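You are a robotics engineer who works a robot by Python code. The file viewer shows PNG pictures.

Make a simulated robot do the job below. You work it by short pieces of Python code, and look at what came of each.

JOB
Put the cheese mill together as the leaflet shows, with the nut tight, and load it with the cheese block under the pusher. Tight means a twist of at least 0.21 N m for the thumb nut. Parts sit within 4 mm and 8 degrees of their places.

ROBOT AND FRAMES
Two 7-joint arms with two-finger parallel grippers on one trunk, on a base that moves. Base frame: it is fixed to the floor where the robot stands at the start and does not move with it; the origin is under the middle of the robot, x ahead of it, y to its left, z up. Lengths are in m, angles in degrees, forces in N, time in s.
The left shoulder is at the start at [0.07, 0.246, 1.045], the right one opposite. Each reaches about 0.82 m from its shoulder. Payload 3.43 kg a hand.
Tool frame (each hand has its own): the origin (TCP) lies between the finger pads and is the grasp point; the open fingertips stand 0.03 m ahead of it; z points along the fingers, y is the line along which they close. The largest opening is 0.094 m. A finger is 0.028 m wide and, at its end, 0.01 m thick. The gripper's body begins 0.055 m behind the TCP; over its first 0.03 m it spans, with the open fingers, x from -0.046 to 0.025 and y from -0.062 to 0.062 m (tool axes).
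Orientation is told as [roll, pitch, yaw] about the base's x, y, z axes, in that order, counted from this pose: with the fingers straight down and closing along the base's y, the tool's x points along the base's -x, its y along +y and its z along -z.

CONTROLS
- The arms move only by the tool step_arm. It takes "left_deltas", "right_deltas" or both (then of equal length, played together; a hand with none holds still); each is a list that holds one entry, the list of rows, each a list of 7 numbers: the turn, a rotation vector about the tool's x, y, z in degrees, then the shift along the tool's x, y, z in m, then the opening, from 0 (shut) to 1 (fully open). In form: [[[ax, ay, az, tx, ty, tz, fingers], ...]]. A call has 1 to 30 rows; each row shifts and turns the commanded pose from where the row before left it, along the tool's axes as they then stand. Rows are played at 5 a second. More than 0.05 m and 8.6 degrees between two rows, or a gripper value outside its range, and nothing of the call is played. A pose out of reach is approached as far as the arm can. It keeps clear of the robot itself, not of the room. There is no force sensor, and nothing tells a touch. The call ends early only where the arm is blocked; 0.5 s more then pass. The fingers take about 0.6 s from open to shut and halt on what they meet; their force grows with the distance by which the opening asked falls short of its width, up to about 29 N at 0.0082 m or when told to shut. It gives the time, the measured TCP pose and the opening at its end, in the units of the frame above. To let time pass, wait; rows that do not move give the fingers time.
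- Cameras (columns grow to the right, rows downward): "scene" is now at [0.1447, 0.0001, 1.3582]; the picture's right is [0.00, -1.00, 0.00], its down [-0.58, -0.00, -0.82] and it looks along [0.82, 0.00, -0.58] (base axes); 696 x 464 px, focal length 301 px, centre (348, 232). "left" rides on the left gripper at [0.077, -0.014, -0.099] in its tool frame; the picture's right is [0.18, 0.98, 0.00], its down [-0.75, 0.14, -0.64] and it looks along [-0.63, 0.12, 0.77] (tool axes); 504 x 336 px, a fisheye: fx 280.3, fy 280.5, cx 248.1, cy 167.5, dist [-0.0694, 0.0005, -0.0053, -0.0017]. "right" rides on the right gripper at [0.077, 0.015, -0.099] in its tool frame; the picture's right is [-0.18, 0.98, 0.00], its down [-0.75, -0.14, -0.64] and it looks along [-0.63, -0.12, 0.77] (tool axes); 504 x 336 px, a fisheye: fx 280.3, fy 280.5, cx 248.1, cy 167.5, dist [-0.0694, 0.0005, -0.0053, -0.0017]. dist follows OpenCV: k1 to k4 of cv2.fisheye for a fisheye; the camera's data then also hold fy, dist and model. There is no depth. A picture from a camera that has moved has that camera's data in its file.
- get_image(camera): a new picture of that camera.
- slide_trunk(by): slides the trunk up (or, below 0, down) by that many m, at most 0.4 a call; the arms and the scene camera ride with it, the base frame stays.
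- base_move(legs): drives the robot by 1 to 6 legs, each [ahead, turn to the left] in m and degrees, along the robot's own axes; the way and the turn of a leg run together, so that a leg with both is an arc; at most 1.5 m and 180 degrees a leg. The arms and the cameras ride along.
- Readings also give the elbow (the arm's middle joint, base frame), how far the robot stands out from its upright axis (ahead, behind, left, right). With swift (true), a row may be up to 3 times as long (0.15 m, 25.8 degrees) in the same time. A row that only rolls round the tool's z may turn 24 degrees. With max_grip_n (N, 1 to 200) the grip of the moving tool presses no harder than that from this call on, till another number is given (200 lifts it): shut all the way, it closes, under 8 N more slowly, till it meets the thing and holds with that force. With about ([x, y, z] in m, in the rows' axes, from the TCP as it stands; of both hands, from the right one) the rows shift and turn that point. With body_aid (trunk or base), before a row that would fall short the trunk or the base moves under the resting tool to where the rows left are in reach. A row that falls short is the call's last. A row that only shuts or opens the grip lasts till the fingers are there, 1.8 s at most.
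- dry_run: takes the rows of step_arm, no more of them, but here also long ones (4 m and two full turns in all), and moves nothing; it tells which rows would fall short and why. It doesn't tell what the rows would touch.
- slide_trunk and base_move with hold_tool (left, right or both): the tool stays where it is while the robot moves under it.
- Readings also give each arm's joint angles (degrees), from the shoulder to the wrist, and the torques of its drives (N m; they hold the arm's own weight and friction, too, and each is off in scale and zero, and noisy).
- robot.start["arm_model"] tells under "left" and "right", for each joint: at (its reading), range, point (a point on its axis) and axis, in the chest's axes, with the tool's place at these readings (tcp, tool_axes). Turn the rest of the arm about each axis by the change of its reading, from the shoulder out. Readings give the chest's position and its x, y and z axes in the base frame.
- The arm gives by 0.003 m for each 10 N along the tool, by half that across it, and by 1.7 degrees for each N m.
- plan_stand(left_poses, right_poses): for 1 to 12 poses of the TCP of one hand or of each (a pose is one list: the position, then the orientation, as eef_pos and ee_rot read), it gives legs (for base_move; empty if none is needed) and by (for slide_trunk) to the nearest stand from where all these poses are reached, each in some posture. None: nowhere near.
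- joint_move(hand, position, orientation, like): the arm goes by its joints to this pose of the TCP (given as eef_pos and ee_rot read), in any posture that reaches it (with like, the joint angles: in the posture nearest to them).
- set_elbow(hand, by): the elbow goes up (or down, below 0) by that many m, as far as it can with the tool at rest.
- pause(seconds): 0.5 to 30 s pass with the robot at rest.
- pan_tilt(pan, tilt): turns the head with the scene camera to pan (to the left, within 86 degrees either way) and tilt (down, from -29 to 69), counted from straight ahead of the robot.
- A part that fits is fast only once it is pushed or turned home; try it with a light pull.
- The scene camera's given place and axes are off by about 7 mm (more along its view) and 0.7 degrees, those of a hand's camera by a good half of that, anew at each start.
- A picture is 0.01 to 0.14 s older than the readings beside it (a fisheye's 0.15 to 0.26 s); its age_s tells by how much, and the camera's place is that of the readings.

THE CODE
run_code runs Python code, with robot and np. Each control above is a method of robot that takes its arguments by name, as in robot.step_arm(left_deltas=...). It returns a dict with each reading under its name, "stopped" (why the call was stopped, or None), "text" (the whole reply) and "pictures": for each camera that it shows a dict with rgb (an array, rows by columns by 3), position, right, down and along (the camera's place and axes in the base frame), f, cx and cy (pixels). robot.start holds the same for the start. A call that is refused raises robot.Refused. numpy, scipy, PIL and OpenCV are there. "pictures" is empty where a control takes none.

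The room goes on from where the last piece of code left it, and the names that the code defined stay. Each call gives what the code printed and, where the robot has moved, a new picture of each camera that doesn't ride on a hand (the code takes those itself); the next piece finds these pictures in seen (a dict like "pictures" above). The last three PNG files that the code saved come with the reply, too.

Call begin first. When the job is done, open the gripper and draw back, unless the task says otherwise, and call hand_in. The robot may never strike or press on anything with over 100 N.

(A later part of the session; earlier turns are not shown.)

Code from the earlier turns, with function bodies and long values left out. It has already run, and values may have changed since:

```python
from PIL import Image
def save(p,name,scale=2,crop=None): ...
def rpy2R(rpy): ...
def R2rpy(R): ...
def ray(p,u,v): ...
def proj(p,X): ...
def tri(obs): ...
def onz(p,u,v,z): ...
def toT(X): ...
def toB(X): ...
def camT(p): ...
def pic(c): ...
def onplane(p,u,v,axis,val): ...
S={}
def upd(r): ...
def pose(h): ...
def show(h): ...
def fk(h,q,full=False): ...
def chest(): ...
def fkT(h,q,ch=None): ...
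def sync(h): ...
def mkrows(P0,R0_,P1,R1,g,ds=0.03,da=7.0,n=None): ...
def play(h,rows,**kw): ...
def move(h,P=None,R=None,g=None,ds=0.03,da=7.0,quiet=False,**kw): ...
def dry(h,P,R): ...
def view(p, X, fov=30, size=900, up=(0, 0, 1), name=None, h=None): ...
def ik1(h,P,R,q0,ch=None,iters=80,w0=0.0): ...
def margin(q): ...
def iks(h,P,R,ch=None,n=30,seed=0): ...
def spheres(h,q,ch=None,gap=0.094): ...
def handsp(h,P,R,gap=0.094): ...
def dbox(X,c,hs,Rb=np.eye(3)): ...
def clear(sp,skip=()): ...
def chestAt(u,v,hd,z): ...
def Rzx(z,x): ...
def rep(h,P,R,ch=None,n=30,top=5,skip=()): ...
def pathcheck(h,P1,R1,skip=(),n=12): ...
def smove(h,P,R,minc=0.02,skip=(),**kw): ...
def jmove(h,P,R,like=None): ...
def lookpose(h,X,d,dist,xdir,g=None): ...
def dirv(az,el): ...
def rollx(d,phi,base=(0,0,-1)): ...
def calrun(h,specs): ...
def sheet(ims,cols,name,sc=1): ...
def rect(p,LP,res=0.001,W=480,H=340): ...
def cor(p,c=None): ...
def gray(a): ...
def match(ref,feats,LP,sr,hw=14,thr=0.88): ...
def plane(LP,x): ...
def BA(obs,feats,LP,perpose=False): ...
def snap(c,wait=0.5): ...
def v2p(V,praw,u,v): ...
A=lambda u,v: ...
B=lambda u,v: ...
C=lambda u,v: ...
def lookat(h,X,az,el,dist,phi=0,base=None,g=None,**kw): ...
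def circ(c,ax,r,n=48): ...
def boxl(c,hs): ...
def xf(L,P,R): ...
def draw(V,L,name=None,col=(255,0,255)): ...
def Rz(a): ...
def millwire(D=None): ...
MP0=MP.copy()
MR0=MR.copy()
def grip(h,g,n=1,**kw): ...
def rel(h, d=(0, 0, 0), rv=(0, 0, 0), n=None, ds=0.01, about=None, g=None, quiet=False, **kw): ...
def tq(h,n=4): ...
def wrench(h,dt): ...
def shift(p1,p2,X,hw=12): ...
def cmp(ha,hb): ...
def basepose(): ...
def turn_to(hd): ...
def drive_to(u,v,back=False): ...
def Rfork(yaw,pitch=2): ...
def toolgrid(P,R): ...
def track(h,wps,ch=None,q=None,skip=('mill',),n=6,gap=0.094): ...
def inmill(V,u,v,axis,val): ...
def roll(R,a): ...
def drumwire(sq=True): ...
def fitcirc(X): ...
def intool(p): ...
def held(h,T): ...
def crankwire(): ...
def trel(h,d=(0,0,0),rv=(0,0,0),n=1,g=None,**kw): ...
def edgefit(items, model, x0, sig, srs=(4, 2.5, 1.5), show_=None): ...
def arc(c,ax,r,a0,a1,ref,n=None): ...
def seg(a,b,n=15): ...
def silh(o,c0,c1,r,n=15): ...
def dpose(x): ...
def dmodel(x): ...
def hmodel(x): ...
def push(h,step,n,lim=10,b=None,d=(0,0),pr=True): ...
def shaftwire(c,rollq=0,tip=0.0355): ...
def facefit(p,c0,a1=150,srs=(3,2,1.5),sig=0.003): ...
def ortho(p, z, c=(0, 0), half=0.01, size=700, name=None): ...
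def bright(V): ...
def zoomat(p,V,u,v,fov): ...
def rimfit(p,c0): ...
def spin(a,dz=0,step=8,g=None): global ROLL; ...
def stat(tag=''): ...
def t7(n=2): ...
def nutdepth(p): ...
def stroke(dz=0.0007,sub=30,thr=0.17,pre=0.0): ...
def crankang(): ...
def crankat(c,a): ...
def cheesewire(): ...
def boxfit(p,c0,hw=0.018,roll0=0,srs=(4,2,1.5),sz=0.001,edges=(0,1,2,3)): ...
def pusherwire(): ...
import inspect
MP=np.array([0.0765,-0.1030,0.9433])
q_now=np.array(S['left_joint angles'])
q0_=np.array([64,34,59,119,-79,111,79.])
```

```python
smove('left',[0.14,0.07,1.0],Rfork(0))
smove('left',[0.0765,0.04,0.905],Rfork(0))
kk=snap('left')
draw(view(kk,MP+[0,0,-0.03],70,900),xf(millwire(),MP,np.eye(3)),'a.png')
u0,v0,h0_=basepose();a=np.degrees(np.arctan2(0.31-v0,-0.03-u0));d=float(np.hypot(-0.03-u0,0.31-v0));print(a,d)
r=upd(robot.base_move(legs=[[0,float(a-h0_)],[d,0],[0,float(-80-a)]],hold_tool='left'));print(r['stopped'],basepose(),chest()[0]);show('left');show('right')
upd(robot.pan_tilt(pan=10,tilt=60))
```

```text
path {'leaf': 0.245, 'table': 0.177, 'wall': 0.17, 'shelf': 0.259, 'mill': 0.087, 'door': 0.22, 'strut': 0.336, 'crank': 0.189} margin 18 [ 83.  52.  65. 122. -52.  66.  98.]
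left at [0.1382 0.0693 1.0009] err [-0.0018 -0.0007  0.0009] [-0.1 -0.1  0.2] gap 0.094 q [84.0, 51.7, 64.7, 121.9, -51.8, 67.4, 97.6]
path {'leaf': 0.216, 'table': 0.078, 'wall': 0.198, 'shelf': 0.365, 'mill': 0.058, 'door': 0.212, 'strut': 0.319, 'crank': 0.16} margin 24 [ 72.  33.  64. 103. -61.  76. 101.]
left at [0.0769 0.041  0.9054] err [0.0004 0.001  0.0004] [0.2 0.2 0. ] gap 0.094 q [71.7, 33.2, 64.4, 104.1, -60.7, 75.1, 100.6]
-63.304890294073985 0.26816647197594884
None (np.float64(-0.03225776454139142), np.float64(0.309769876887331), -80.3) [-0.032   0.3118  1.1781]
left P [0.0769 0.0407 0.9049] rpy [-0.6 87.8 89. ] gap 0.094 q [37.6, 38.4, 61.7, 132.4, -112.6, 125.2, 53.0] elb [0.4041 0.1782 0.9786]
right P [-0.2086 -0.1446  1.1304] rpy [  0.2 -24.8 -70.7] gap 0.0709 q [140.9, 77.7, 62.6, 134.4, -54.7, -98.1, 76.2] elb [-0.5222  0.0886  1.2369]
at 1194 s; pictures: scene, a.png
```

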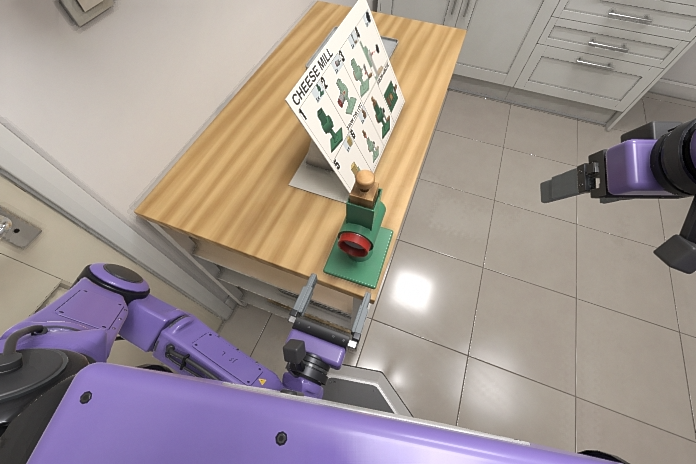

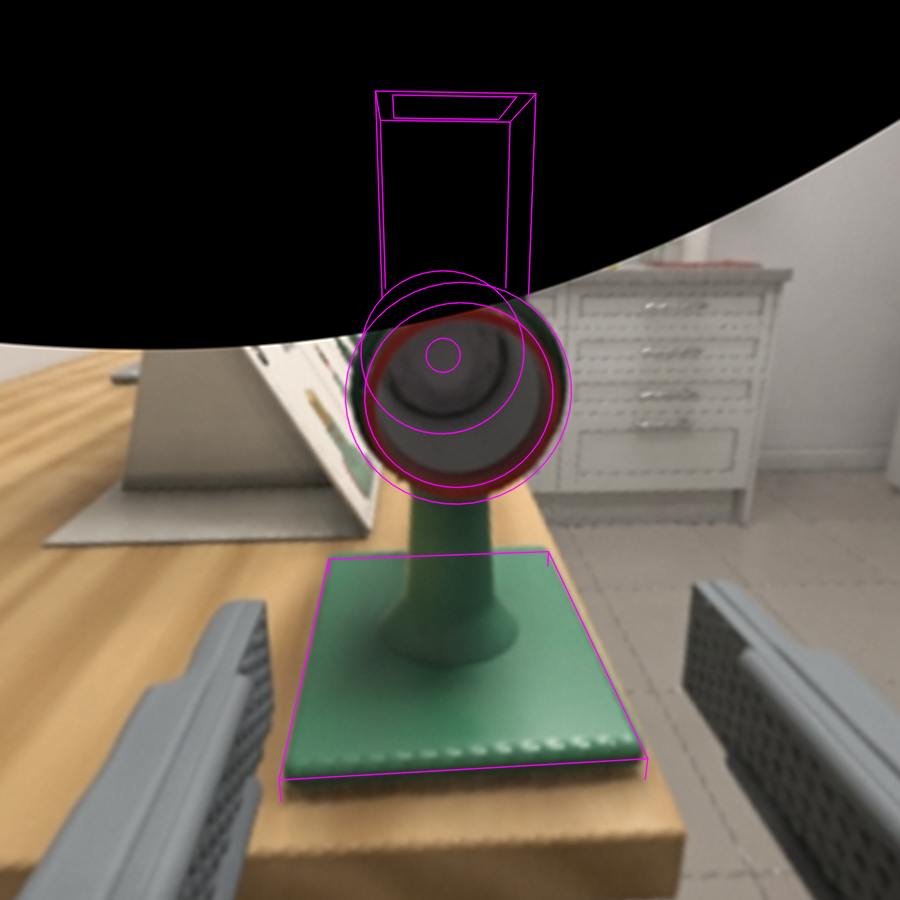

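```python
Rf0=Rfork(0)
smove('left',[0.0765,0.0,0.887],Rf0,minc=0.008,skip=('mill',),ds=0.015)
smove('left',[0.0765,-0.060,0.886],Rf0,minc=0.008,skip=('mill',),ds=0.012)
ka=snap('left')
smove('left',[0.0765,-0.094,0.886],Rf0,minc=0.008,skip=('mill',),ds=0.008)
kb=snap('left');show('left')
# side view with the right camera
Rs=Rzx([np.cos(np.radians(5))*0.97,0.24,-np.sin(np.radians(5))],[0,0,1])
print(dry('right',[-0.17,-0.16,0.90],Rs)['text'])
Image.fromarray(np.hstack([ka['rgb'],kb['rgb']])).resize((1512,504),Image.LANCZOS).save('a.png')
s=snap('scene',0);view(s,MP+[0,0.02,0],45,900,name='b.png');
```

```text
path {'leaf': 0.175, 'table': 0.053, 'wall': 0.163, 'shelf': 0.288, 'door': 0.113, 'strut': 0.281, 'crank': 0.121} margin 12 [  44.   36.   62.  127. -103.  122.   60.]
left at [ 0.0769 -0.0014  0.8873] err [ 0.0004 -0.0014  0.0003] [-0.  -0.  -0.2] gap 0.094 q [44.3, 35.8, 61.8, 127.1, -103.1, 122.4, 60.1]
path {'leaf': 0.115, 'table': 0.031, 'wall': 0.169, 'shelf': 0.273, 'door': 0.119, 'strut': 0.225, 'crank': 0.066} margin 17 [ 52.  33.  64. 122. -90. 116.  68.]
left at [ 0.0756 -0.0579  0.8877] err [-0.0009  0.0021  0.0017] [ 0.1 -0.1 -0.2] gap 0.094 q [52.5, 33.3, 63.1, 122.4, -89.9, 116.6, 67.6]
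path {'leaf': 0.082, 'table': 0.022, 'wall': 0.175, 'shelf': 0.264, 'door': 0.125, 'strut': 0.195, 'crank': 0.039} margin 22 [ 56.  32.  64. 118. -83. 112.  72.]
left at [ 0.0754 -0.0953  0.8843] err [-0.0011 -0.0013 -0.0017] [ 0.1 -0.   0.4] gap 0.094 q [56.1, 31.5, 64.1, 118.0, -82.8, 112.4, 72.5]
left P [ 0.0756 -0.0952  0.8843] rpy [-1.  87.8 89.4] gap 0.094 q [56.1, 31.5, 64.1, 118.0, -82.7, 112.4, 72.5] elb [0.3824 0.1015 1.0226]
every row is in reach
every row is in reach
at 1199 s; pictures: scene, a.png, b.png
```

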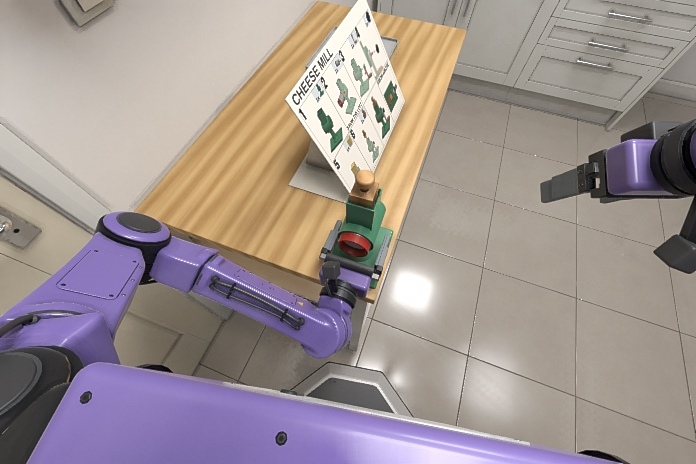

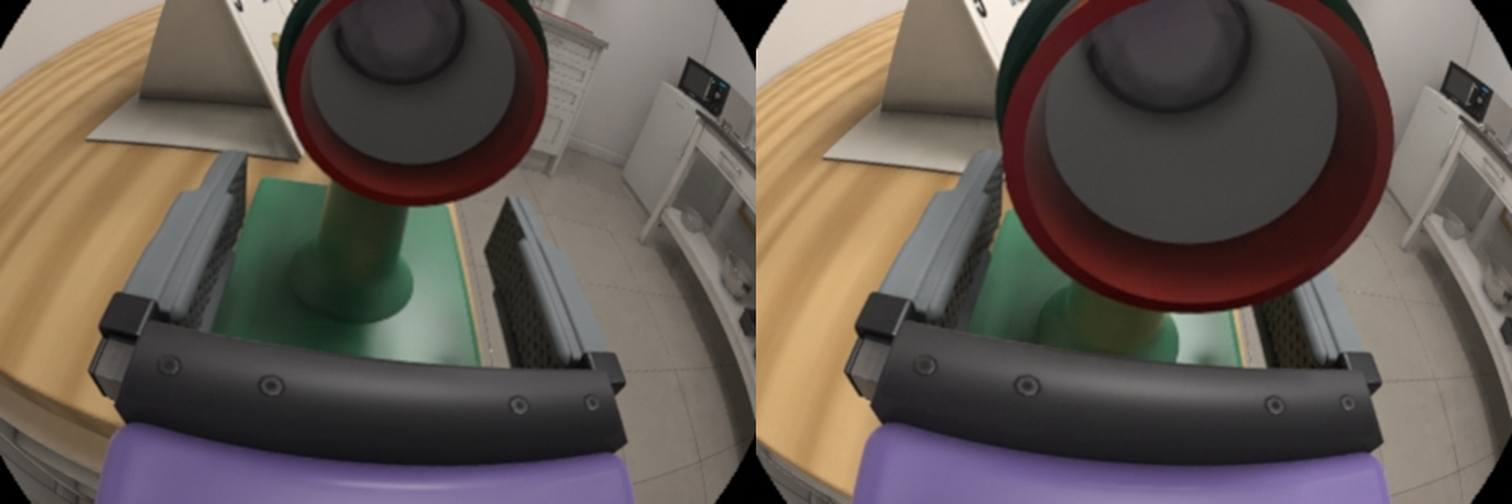

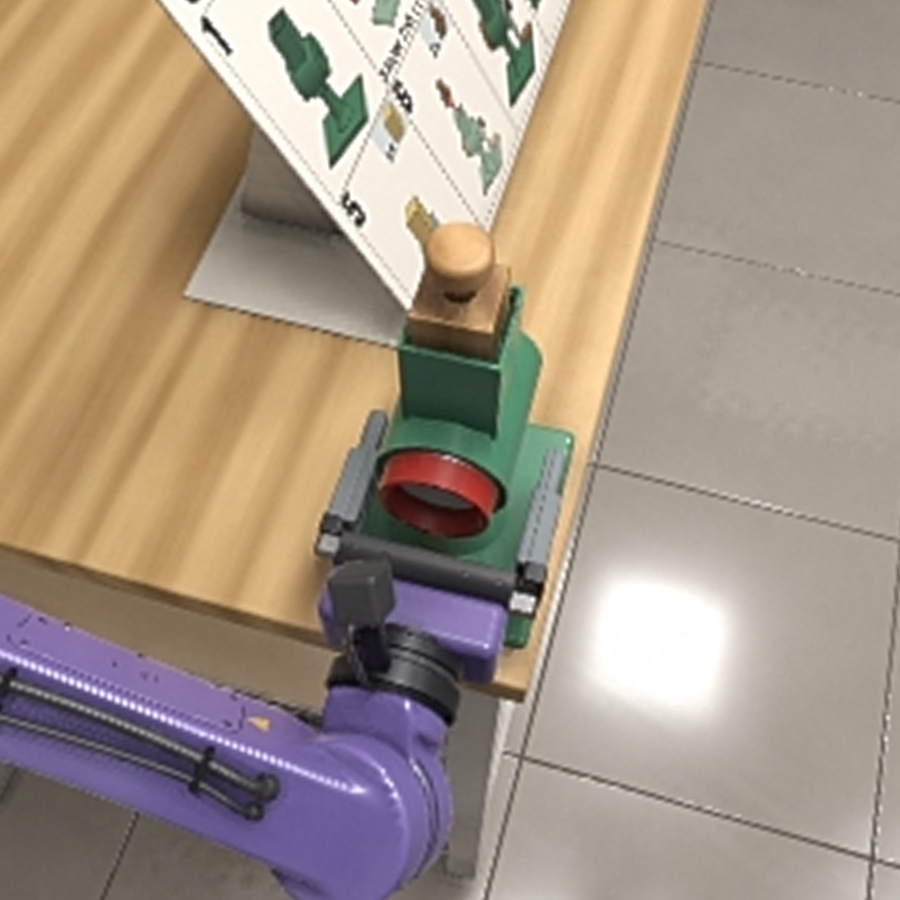

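```python
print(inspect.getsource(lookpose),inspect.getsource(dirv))
for el in(0,10,20):
  for up in([0,0,1],[0,0,-1]):
    d=np.array([np.cos(np.radians(el)),0.05,-np.sin(np.radians(el))]);d/=np.linalg.norm(d)
    Pr,Rr=lookpose('right',MP+[0,0.0,-0.02],d,0.30,up)
    print(el,up,Pr,R2rpy(Rr).round(0) if hasattr(R2rpy(Rr),'round') else R2rpy(Rr),pathcheck('right',Pr,Rr,()))
```

```text
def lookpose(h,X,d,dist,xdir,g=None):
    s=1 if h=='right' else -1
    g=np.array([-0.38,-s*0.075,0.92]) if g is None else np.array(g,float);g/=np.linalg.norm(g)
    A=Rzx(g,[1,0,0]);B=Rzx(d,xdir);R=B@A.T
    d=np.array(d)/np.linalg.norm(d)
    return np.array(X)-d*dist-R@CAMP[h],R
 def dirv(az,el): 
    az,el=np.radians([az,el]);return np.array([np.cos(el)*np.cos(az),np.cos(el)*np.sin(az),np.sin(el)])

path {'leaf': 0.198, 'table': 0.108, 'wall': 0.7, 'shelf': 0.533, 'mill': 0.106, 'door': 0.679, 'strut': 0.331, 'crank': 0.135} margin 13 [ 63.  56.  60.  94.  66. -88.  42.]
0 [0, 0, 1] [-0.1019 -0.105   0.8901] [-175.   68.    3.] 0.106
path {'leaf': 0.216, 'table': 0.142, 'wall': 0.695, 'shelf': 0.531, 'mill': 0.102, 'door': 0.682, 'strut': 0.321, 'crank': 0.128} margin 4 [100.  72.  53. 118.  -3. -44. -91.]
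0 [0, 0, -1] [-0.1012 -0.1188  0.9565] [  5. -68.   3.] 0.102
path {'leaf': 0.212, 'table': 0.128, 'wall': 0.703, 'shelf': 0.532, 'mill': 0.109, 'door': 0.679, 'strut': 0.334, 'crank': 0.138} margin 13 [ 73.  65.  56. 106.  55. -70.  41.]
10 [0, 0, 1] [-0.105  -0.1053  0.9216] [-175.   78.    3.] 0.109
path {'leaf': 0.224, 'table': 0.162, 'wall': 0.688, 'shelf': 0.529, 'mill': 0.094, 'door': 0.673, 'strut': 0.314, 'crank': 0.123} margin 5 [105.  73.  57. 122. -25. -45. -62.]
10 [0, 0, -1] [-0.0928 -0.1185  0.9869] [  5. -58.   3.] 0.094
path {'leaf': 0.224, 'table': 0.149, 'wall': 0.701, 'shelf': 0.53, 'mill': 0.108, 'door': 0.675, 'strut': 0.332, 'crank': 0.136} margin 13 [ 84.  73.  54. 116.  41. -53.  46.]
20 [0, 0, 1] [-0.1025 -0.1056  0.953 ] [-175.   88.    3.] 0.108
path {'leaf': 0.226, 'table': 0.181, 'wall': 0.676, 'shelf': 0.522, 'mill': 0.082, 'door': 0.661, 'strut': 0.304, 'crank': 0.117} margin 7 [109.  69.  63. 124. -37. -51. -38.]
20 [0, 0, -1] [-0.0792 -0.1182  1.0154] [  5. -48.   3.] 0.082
at 1199 s; pictures: none, as the robot has not moved
```

```python
d=np.array([np.cos(np.radians(6)),0.05,-np.sin(np.radians(6))]);d/=np.linalg.norm(d)
Pr,Rr=lookpose('right',MP+[0,0.0,-0.02],d,0.31,[0,0,1])
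smove('right',Pr,Rr,g=1.0,minc=0.05)
r0=snap('right');view(r0,MP+[0,0,0],62,1000,name='a.png');show('left')
```

```text
path {'leaf': 0.215, 'table': 0.128, 'wall': 0.712, 'shelf': 0.533, 'mill': 0.119, 'door': 0.689, 'strut': 0.342, 'crank': 0.147} margin 13 [ 70.  63.  56. 102.  60. -79.  42.]
right at [-0.1143 -0.1046  0.9103] err [0.     0.0011 0.0003] [-0.1 -0.2  0.3] gap 0.0937 q [70.7, 62.5, 55.4, 101.6, 60.2, -79.4, 41.7]
left P [ 0.0756 -0.0955  0.8838] rpy [ 4.9 88.2 95.3] gap 0.094 q [56.1, 31.5, 64.2, 118.0, -83.2, 112.6, 72.6] elb [0.385  0.1016 1.0226]
at 1204 s; pictures: scene, a.png
```

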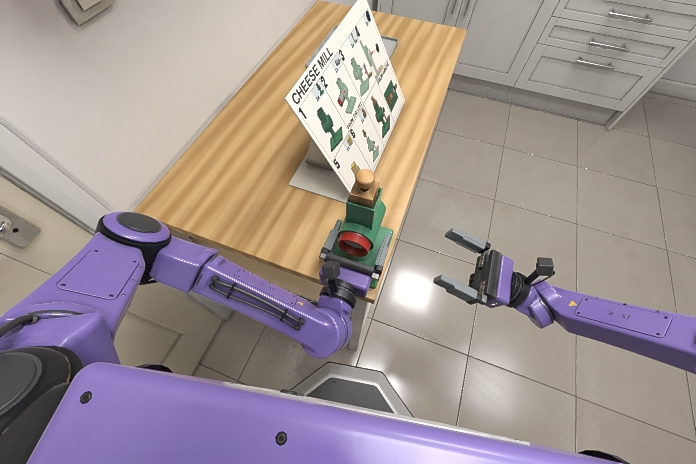

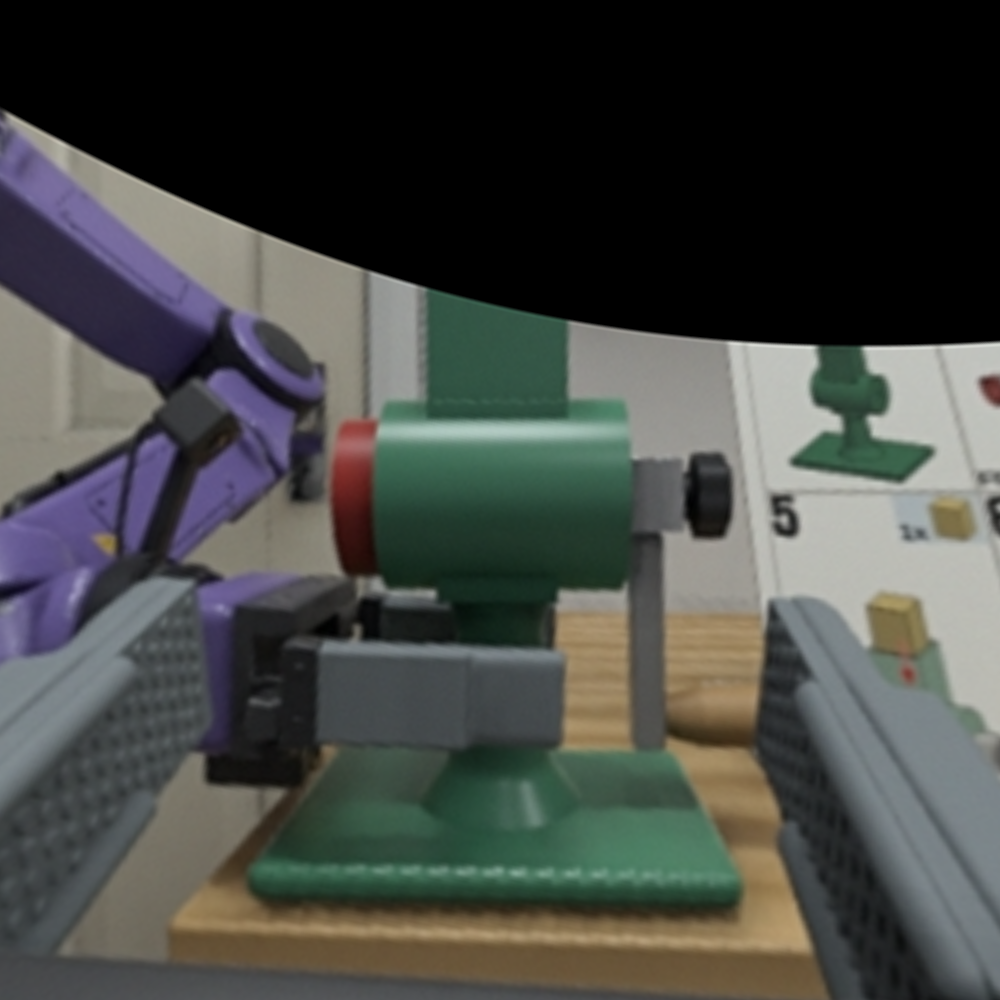

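```python
b0=tq('left',3)
grip('left',0.45,max_grip_n=200);grip('left',0.0)
print(wrench('left',tq('left',2)-b0).round(1),pose('left')[0])
for i in range(5):
    rel('left',[0,0,0.004],n=2)
    w=wrench('left',tq('left',2)-b0);print(w.round(1),pose('left')[0])
    if w[2]>48:break
r1=snap('right');view(r1,MP+[0,0,0],62,1000,name='a.png');show('left')
```

```text
left gap 0.0422
left gap 0.0353
[ 2.9 -1.6  0.4  0.   0.  -0. ] [ 0.0769 -0.0922  0.8842]
left moved [0.  0.  0.1] mm; at [ 0.0769 -0.0922  0.8843] gap 0.0353
[ 2.4 -2.2 11.4  0.  -0.  -0. ] [ 0.0769 -0.0922  0.8843]
left moved [-0.6114 -0.4541  1.5   ] mm; at [ 0.0763 -0.0926  0.8858] gap 0.0349
[ 5.1 -2.7 19.8 -0.   0.  -0.1] [ 0.0763 -0.0926  0.8863]
left moved [0.5611 0.3677 0.5   ] mm; at [ 0.0768 -0.0923  0.8868] gap 0.0346
[ 5.5 -3.8 24.8  0.3 -0.  -0.1] [ 0.0771 -0.0923  0.8868]
left moved [ 1.1816 -1.1505  0.4   ] mm; at [ 0.0783 -0.0935  0.8872] gap 0.0347
[-0.2  0.3 36.  -0.2  0.  -0.1] [ 0.0787 -0.0957  0.8921]
left moved [-1.1455  1.0138 12.3   ] mm; at [ 0.0776 -0.0947  0.9044] gap 0.0352
[ 0.3  0.4 35.5 -0.2  0.  -0.3] [ 0.0776 -0.0945  0.9044]
left P [ 0.0776 -0.0945  0.9044] rpy [ 5.8 87.7 96.4] gap 0.0352 q [56.4, 33.1, 66.2, 122.0, -82.5, 113.0, 69.1] elb [0.3928 0.1055 1.0253]
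at 1219 s; pictures: scene, a.png
```

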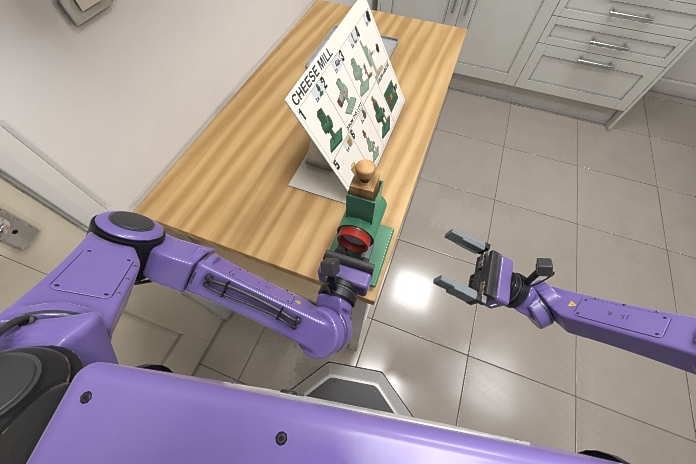

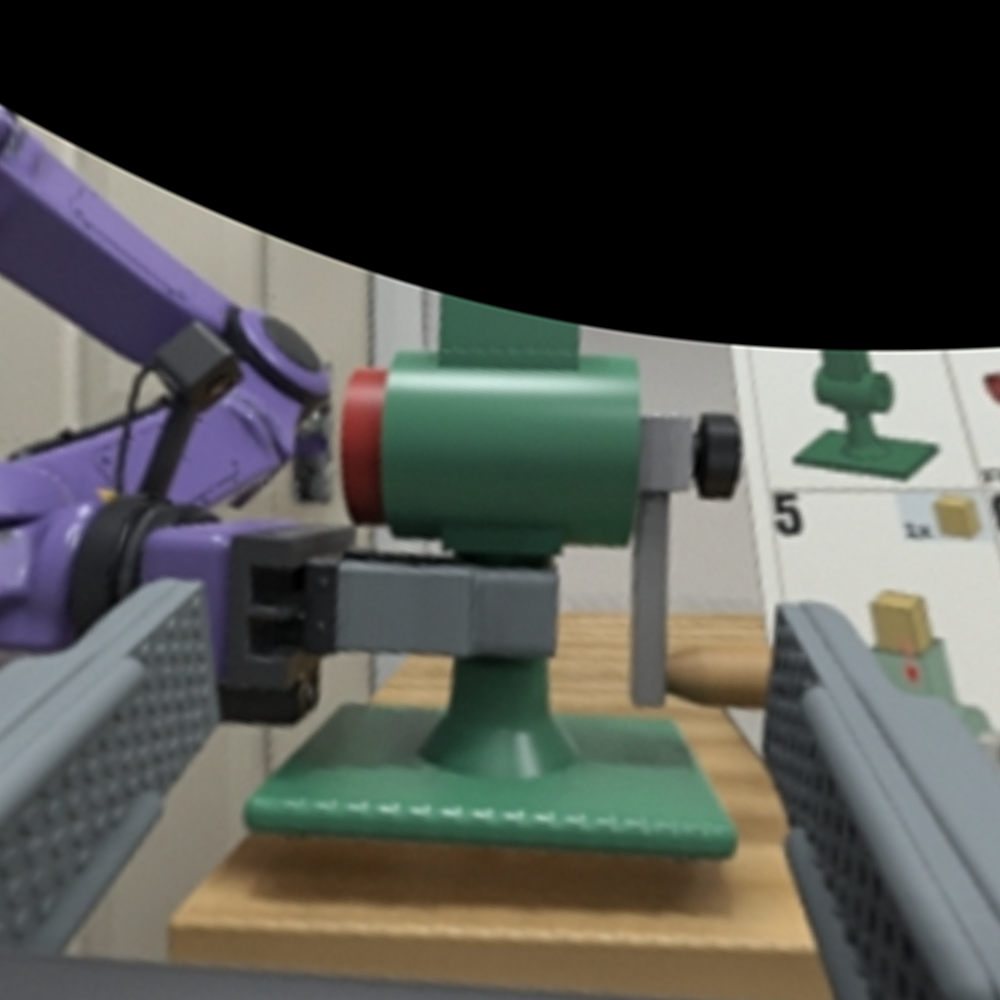

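```python
P,R=pose('left')
print(dry('left',[0.09,-0.052,0.905],R)['text'])
rel('left',[0.012,0.043,0.001],ds=0.006)
show('left')
r2=snap('right');view(r2,MP+[0,0,0],62,1000,name='a.png')
rel('left',[0.06,0,0],ds=0.008);show('left')
r3=snap('right');view(r3,MP+[0.06,0,0],62,1000,name='b.png');
```

```text
every row is in reach
every row is in reach
left moved [12.7484 43.3743  1.9   ] mm; at [ 0.0904 -0.0511  0.9063] gap 0.0352
left P [ 0.0904 -0.0511  0.9063] rpy [ 6.4 87.7 96.9] gap 0.0352 q [53.0, 37.0, 63.3, 127.8, -91.5, 118.0, 64.9] elb [0.4052 0.1252 1.0183]
left moved [59.4782  0.2097 -1.3   ] mm; at [ 0.1498 -0.0509  0.905 ] gap 0.0352
left P [ 0.1498 -0.0509  0.905 ] rpy [ 7.4 87.7 97.9] gap 0.0352 q [59.4, 48.7, 57.0, 131.9, -89.9, 111.1, 75.5] elb [0.4471 0.1453 1.0584]
at 1224 s; pictures: scene, a.png, b.png
```

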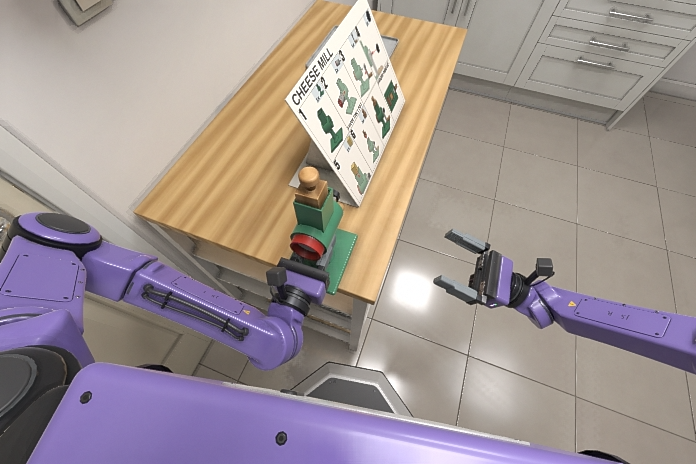

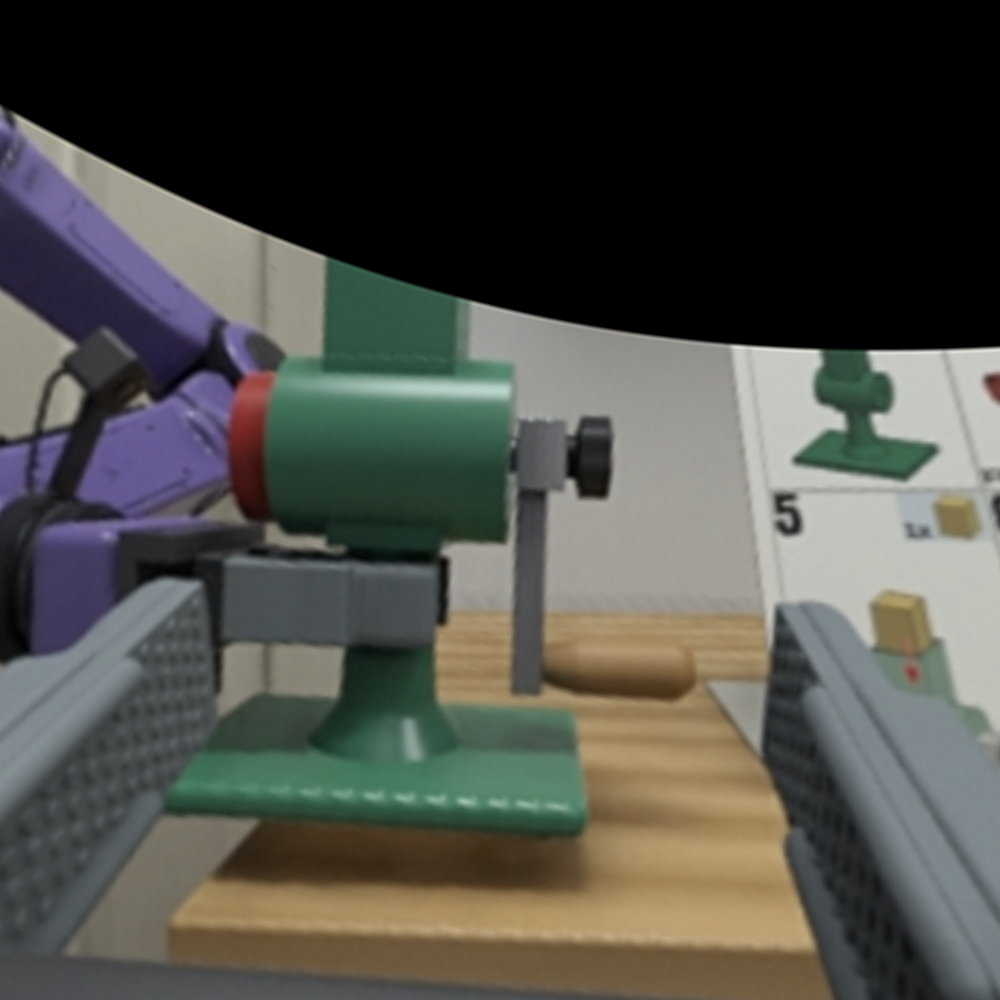

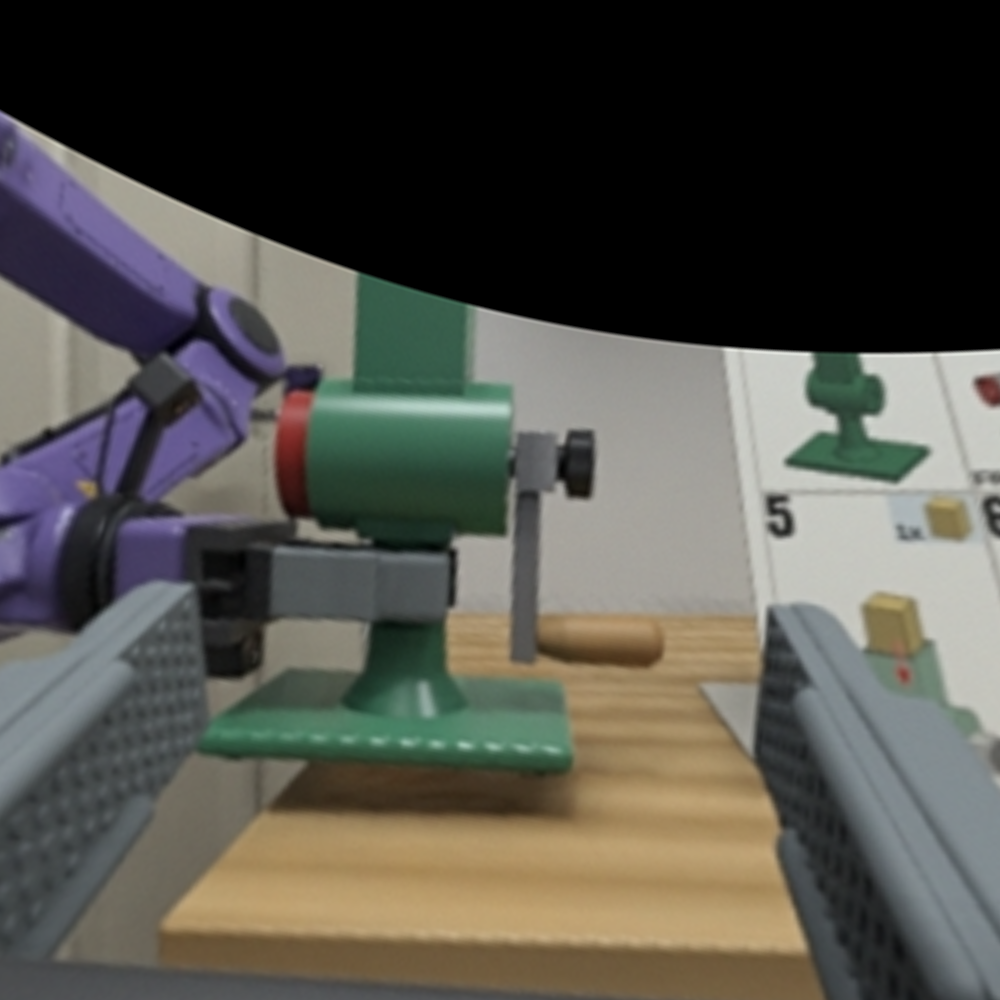

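```python
def clr(h='left',skip=('mill','crank')):
    c=clear(spheres(h,np.array(S[h+'_joint angles'])),skip);return sorted(c.items(),key=lambda kv:kv[1])[:3]
for ut,vt in[(0.21,-0.058),(0.27,-0.060),(0.33,-0.060),(0.39,-0.062),(0.43,-0.09)]:
    P,R=pose('left')
    t=dry('left',[ut,vt,0.905],R)['text']
    if 'every row' not in t: break
    rel('left',[ut-P[0],vt-P[1],0.905-P[2]],ds=0.008,quiet=True);show('left');cc=clr();print(cc)
    if cc[0][1]<0.025: break
r4=snap('right');view(r4,pose('left')[0]+[0,-0.02,0.03],45,1000,name='a.png');
```

```text
every row is in reach
left P [ 0.2106 -0.0588  0.9049] rpy [ 8.9 87.7 99.5] gap 0.0352 q [66.3, 60.7, 51.4, 133.3, -87.6, 99.7, 88.2] elb [0.4858 0.1856 1.0927]
[('door', 0.039), ('table', 0.048), ('wall', 0.08)]
every row is in reach
left P [ 0.2707 -0.0605  0.9059] rpy [ 4.1 87.7 94.7] gap 0.0352 q [72.8, 72.4, 46.2, 132.5, -87.8, 87.2, 100.8] elb [0.5044 0.2358 1.1223]
[('door', 0.04), ('table', 0.048), ('wall', 0.057)]
every row is in reach
left P [ 0.3299 -0.0588  0.9044] rpy [ 4.9 87.9 95.4] gap 0.0352 q [77.6, 83.5, 43.5, 129.5, -90.4, 74.2, 114.2] elb [0.5121 0.2861 1.1469]
[('table', 0.048), ('wall', 0.05), ('door', 0.05)]
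every row is in reach
left P [ 0.3885 -0.0625  0.9051] rpy [ 5.1 87.8 95.7] gap 0.035 q [80.9, 91.7, 44.3, 124.3, -94.3, 62.4, 128.3] elb [0.5101 0.3277 1.1537]
[('table', 0.047), ('door', 0.048), ('wall', 0.051)]
every row is in reach
left P [ 0.4294 -0.0923  0.9058] rpy [ 5.7 87.8 96. ] gap 0.035 q [83.4, 90.7, 46.4, 116.7, -94.3, 56.5, 137.7] elb [0.5121 0.3198 1.1565]
[('door', 0.036), ('table', 0.042), ('wall', 0.05)]
at 1236 s; pictures: scene, a.png
```

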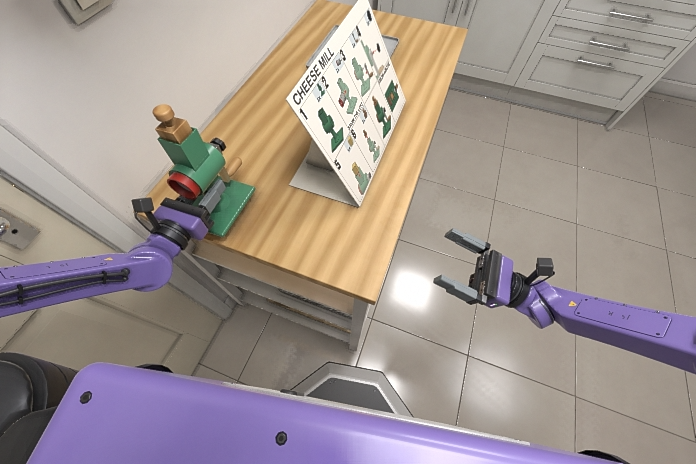

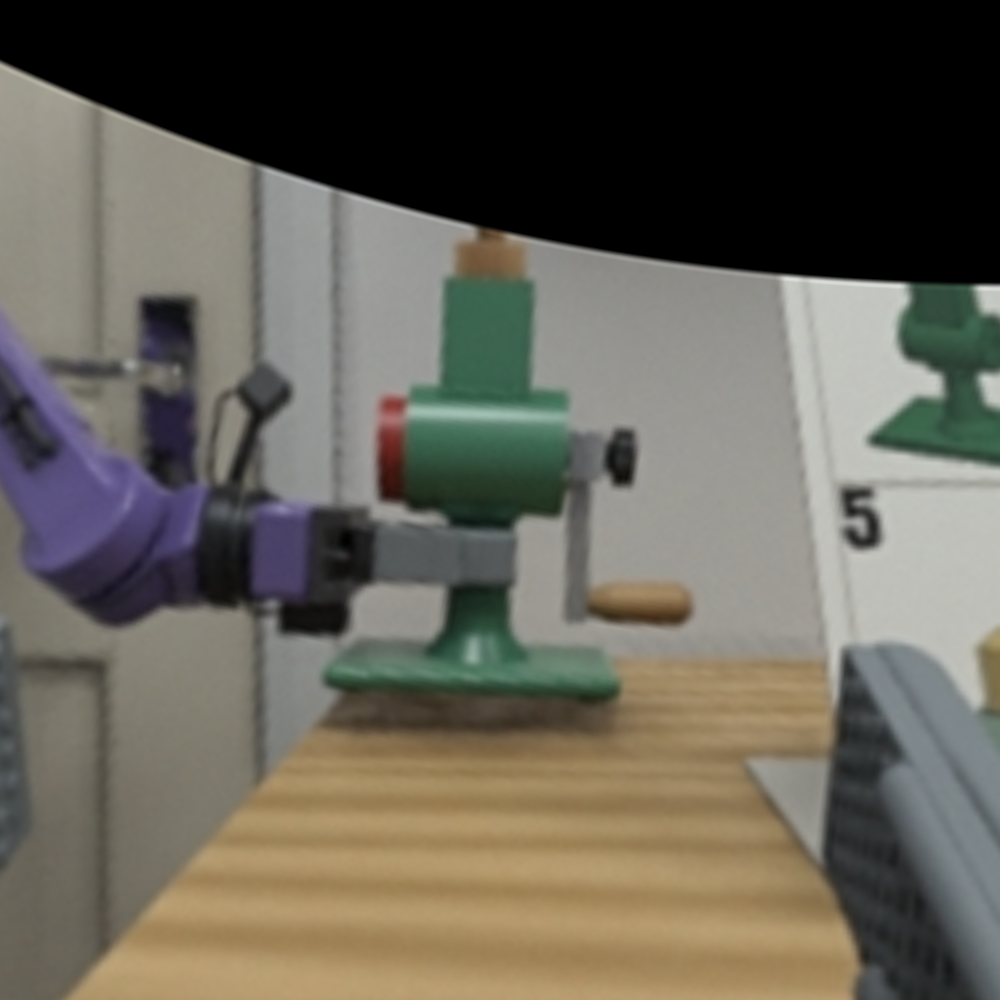

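```python
print(MP0)
for ut,vt,dy in[(0.435,-0.16,0),(0.443,-0.23,0.6),(0.452,-0.30,0.6),(0.4590,-0.356,0.6)]:
    P,R=pose('left')
    t=dry('left',[ut,vt,0.904],Rz(dy)@R)['text']
    if 'every row' not in t: break
    rel('left',[ut-P[0],vt-P[1],0.904-P[2]],rv=[0,0,dy],ds=0.008,quiet=True);show('left');cc=clr();print(cc)
    if cc[0][1]<0.018: break
upd(robot.pan_tilt(pan=25,tilt=45))
s=snap('scene');draw(view(s,MP0+[0,0,0.0],36,900),xf(millwire(),MP0,MR0),'a.png');print(S['left_joint torques'])
```

```text
[ 0.4595 -0.3655  0.9433]
every row is in reach
left P [ 0.4348 -0.1596  0.9065] rpy [ 4.3 87.7 94.9] gap 0.035 q [85.0, 79.2, 48.9, 107.7, -85.3, 55.2, 138.5] elb [0.5104 0.2618 1.151 ]
[('door', 0.033), ('table', 0.041), ('wall', 0.05)]
every row is in reach
left P [ 0.4428 -0.2303  0.9013] rpy [ 8.2 87.5 99.1] gap 0.035 q [83.6, 67.0, 52.4, 94.5, -79.3, 53.0, 143.1] elb [0.4976 0.2001 1.1452]
[('table', 0.03), ('door', 0.038), ('wall', 0.062)]
every row is in reach
left P [ 0.4519 -0.299   0.9009] rpy [  8.7  87.3 100. ] gap 0.035 q [80.5, 55.5, 56.7, 78.3, -76.8, 47.8, 151.0] elb [0.4717 0.1492 1.134 ]
[('table', 0.031), ('door', 0.057), ('wall', 0.087)]
every row is in reach
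left P [ 0.4595 -0.357   0.9054] rpy [ 1.2 87.4 93.2] gap 0.035 q [79.6, 44.9, 57.0, 62.3, -75.9, 43.3, 159.6] elb [0.4442 0.1046 1.1263]
[('table', 0.036), ('door', 0.086), ('strut', 0.095)]
[40.27, 1.84, 20.17, -7.23, -0.75, 6.75, -0.03]
at 1248 s; pictures: scene, a.png
```

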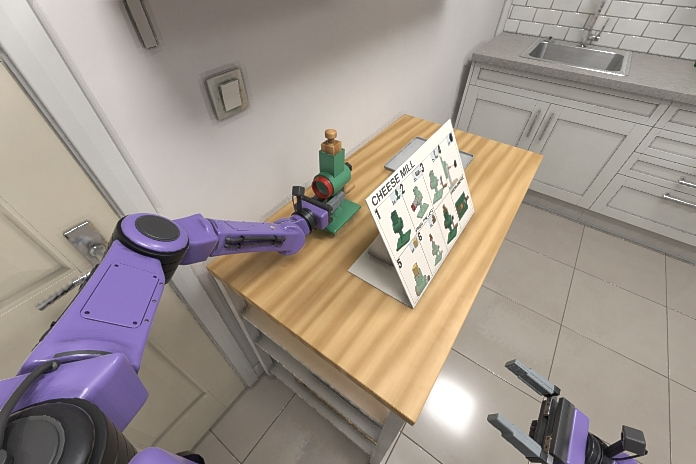

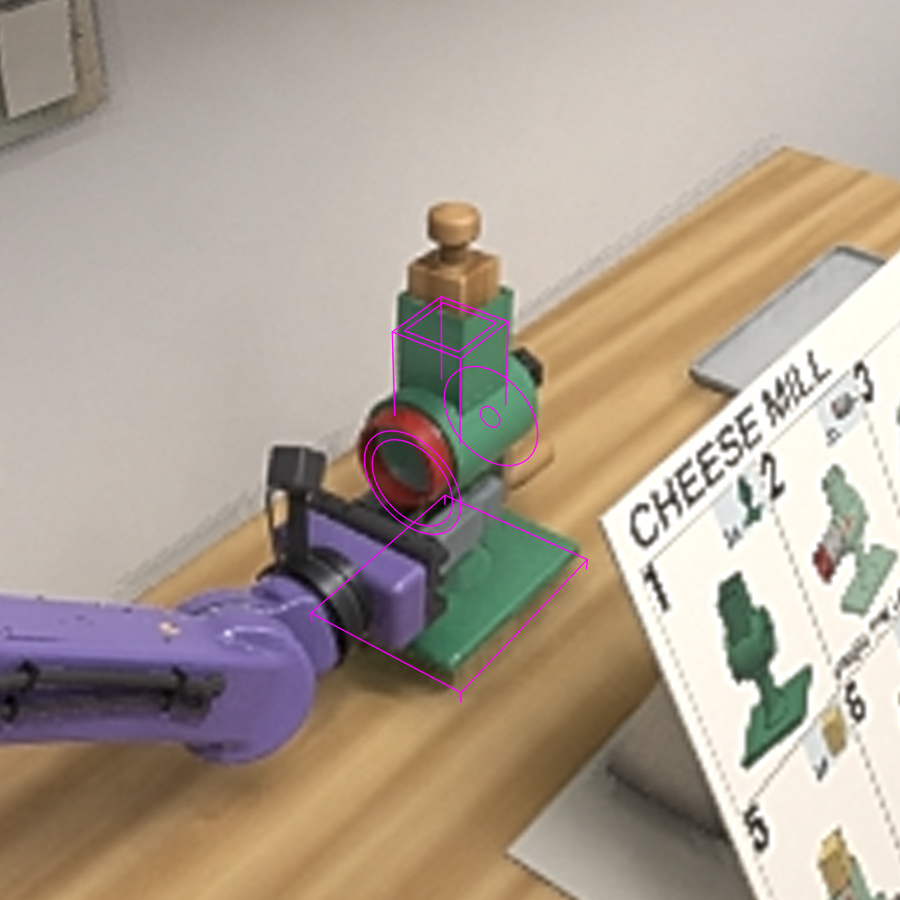

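```python
b0=tq('left',2)
for i in range(10):
    rel('left',[0,0,-0.003],n=2,quiet=True)
    w=wrench('left',tq('left',1)-b0);print(w.round(1),pose('left')[0],S['left_finger_gap'])
    if w[2]<-28 or pose('left')[0][2]<0.881:break
s=snap('scene');draw(view(s,MP0+[0,0,0.0],36,900),xf(millwire(),MP0,MR0),'a.png')
```

```text
[ 0.7  0.5 -0.1 -0.   0.  -0.1] [ 0.4593 -0.3561  0.9031] 0.035
[ 0.8 -1.6 -1.1 -0.2 -0.   0.1] [ 0.4604 -0.356   0.9001] 0.035
[ 1.2 -0.6 -1.4 -0.2 -0.  -0. ] [ 0.4588 -0.3558  0.8984] 0.035
[ 2.  -1.1 -1.7 -0.3 -0.  -0.1] [ 0.4595 -0.3564  0.8948] 0.035
[ 1.3 -0.4 -3.5 -0.2  0.   0. ] [ 0.4585 -0.3571  0.8916] 0.035
[ 1.8 -3.8 -7.9 -0.2  0.   0.2] [ 0.4587 -0.356   0.8919] 0.035
[ 2.  -4.4 -9.9  0.1 -0.   0.3] [ 0.4575 -0.3537  0.8904] 0.035
[  4.   -7.6 -13.    0.1   0.1  -0. ] [ 0.4587 -0.3534  0.8887] 0.035
[  3.2  -6.7 -17.4   0.1   0.    0.1] [ 0.4586 -0.3533  0.8883] 0.035
[  2.8 -11.2 -25.3  -0.3  -0.2   0.5] [ 0.4586 -0.3536  0.8882] 0.0353
at 1261 s; pictures: scene, a.png
```

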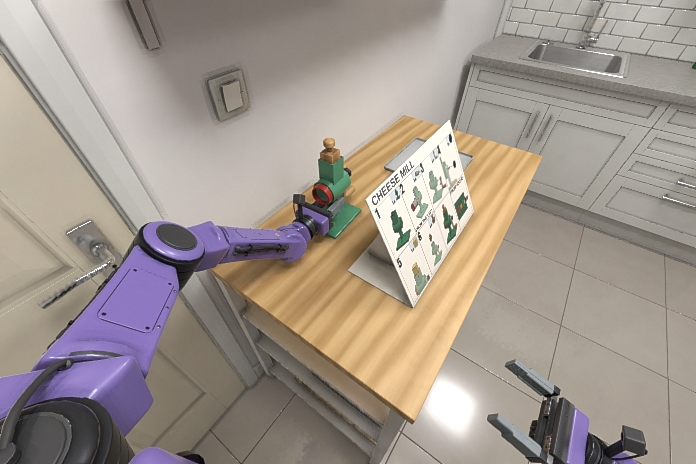

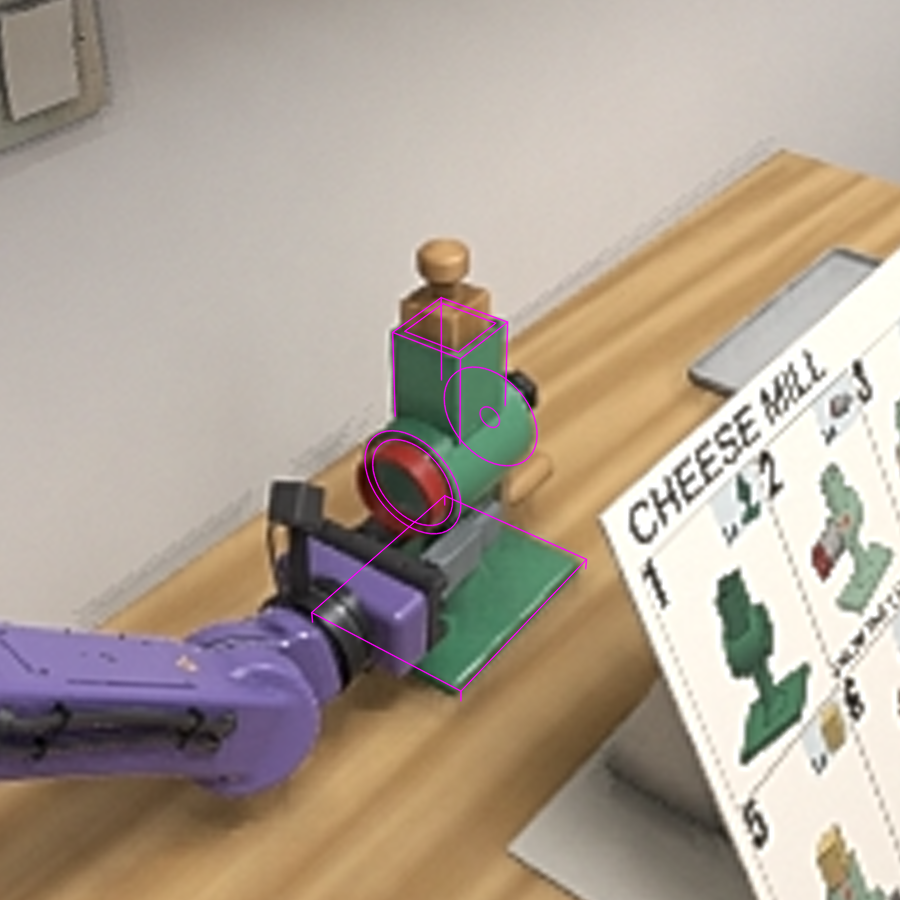

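```python
rel('left',[0,0,0.009],n=2,g=0.55)
grip('left',0.55,n=2);show('left')
grip('left',1.0);show('left')
P,R=pose('left')
if P[2]<0.884: rel('left',[0,0,0.886-P[2]],n=2)
trel('left',[0,0,-0.05],n=6);show('left')
la=snap('left')
trel('left',[0,0,-0.07],n=6);show('left');print(clr())
lb=snap('left')
MP=MP0.copy();MR=MR0.copy()
draw(view(lb,MP+[0,0,-0.03],70,900),xf(millwire(),MP,MR),'b.png')
s=snap('scene');draw(view(s,MP0+[0,0,0.0],36,900),xf(millwire(),MP0,MR0),'a.png')
```

```text
left moved [ 0.1395 -2.7424  0.1   ] mm; at [ 0.4587 -0.3563  0.8883] gap 0.0521
left gap 0.0521
left P [ 0.4587 -0.3562  0.8879] rpy [  8.8  88.1 101. ] gap 0.0521 q [76.1, 40.5, 55.7, 54.9, -78.4, 45.9, 164.6] elb [0.4286 0.0935 1.1084]
left gap 0.094
left P [ 0.4587 -0.3549  0.888 ] rpy [  9.6  88.1 101.7] gap 0.094 q [76.1, 40.6, 55.7, 55.2, -78.2, 46.0, 164.3] elb [0.4291 0.0917 1.1076]
left P [ 0.4578 -0.3053  0.8896] rpy [  8.9  88.1 101.2] gap 0.094 q [78.1, 51.4, 56.3, 71.7, -77.7, 49.7, 154.1] elb [0.4642 0.1328 1.1209]
left P [ 0.4551 -0.2356  0.8927] rpy [  8.3  88.1 100.7] gap 0.094 q [80.4, 63.8, 53.4, 88.6, -80.3, 54.8, 145.9] elb [0.4913 0.1858 1.1358]
[('table', 0.02), ('door', 0.043), ('wall', 0.073)]
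at 1270 s; pictures: scene, b.png, a.png
```

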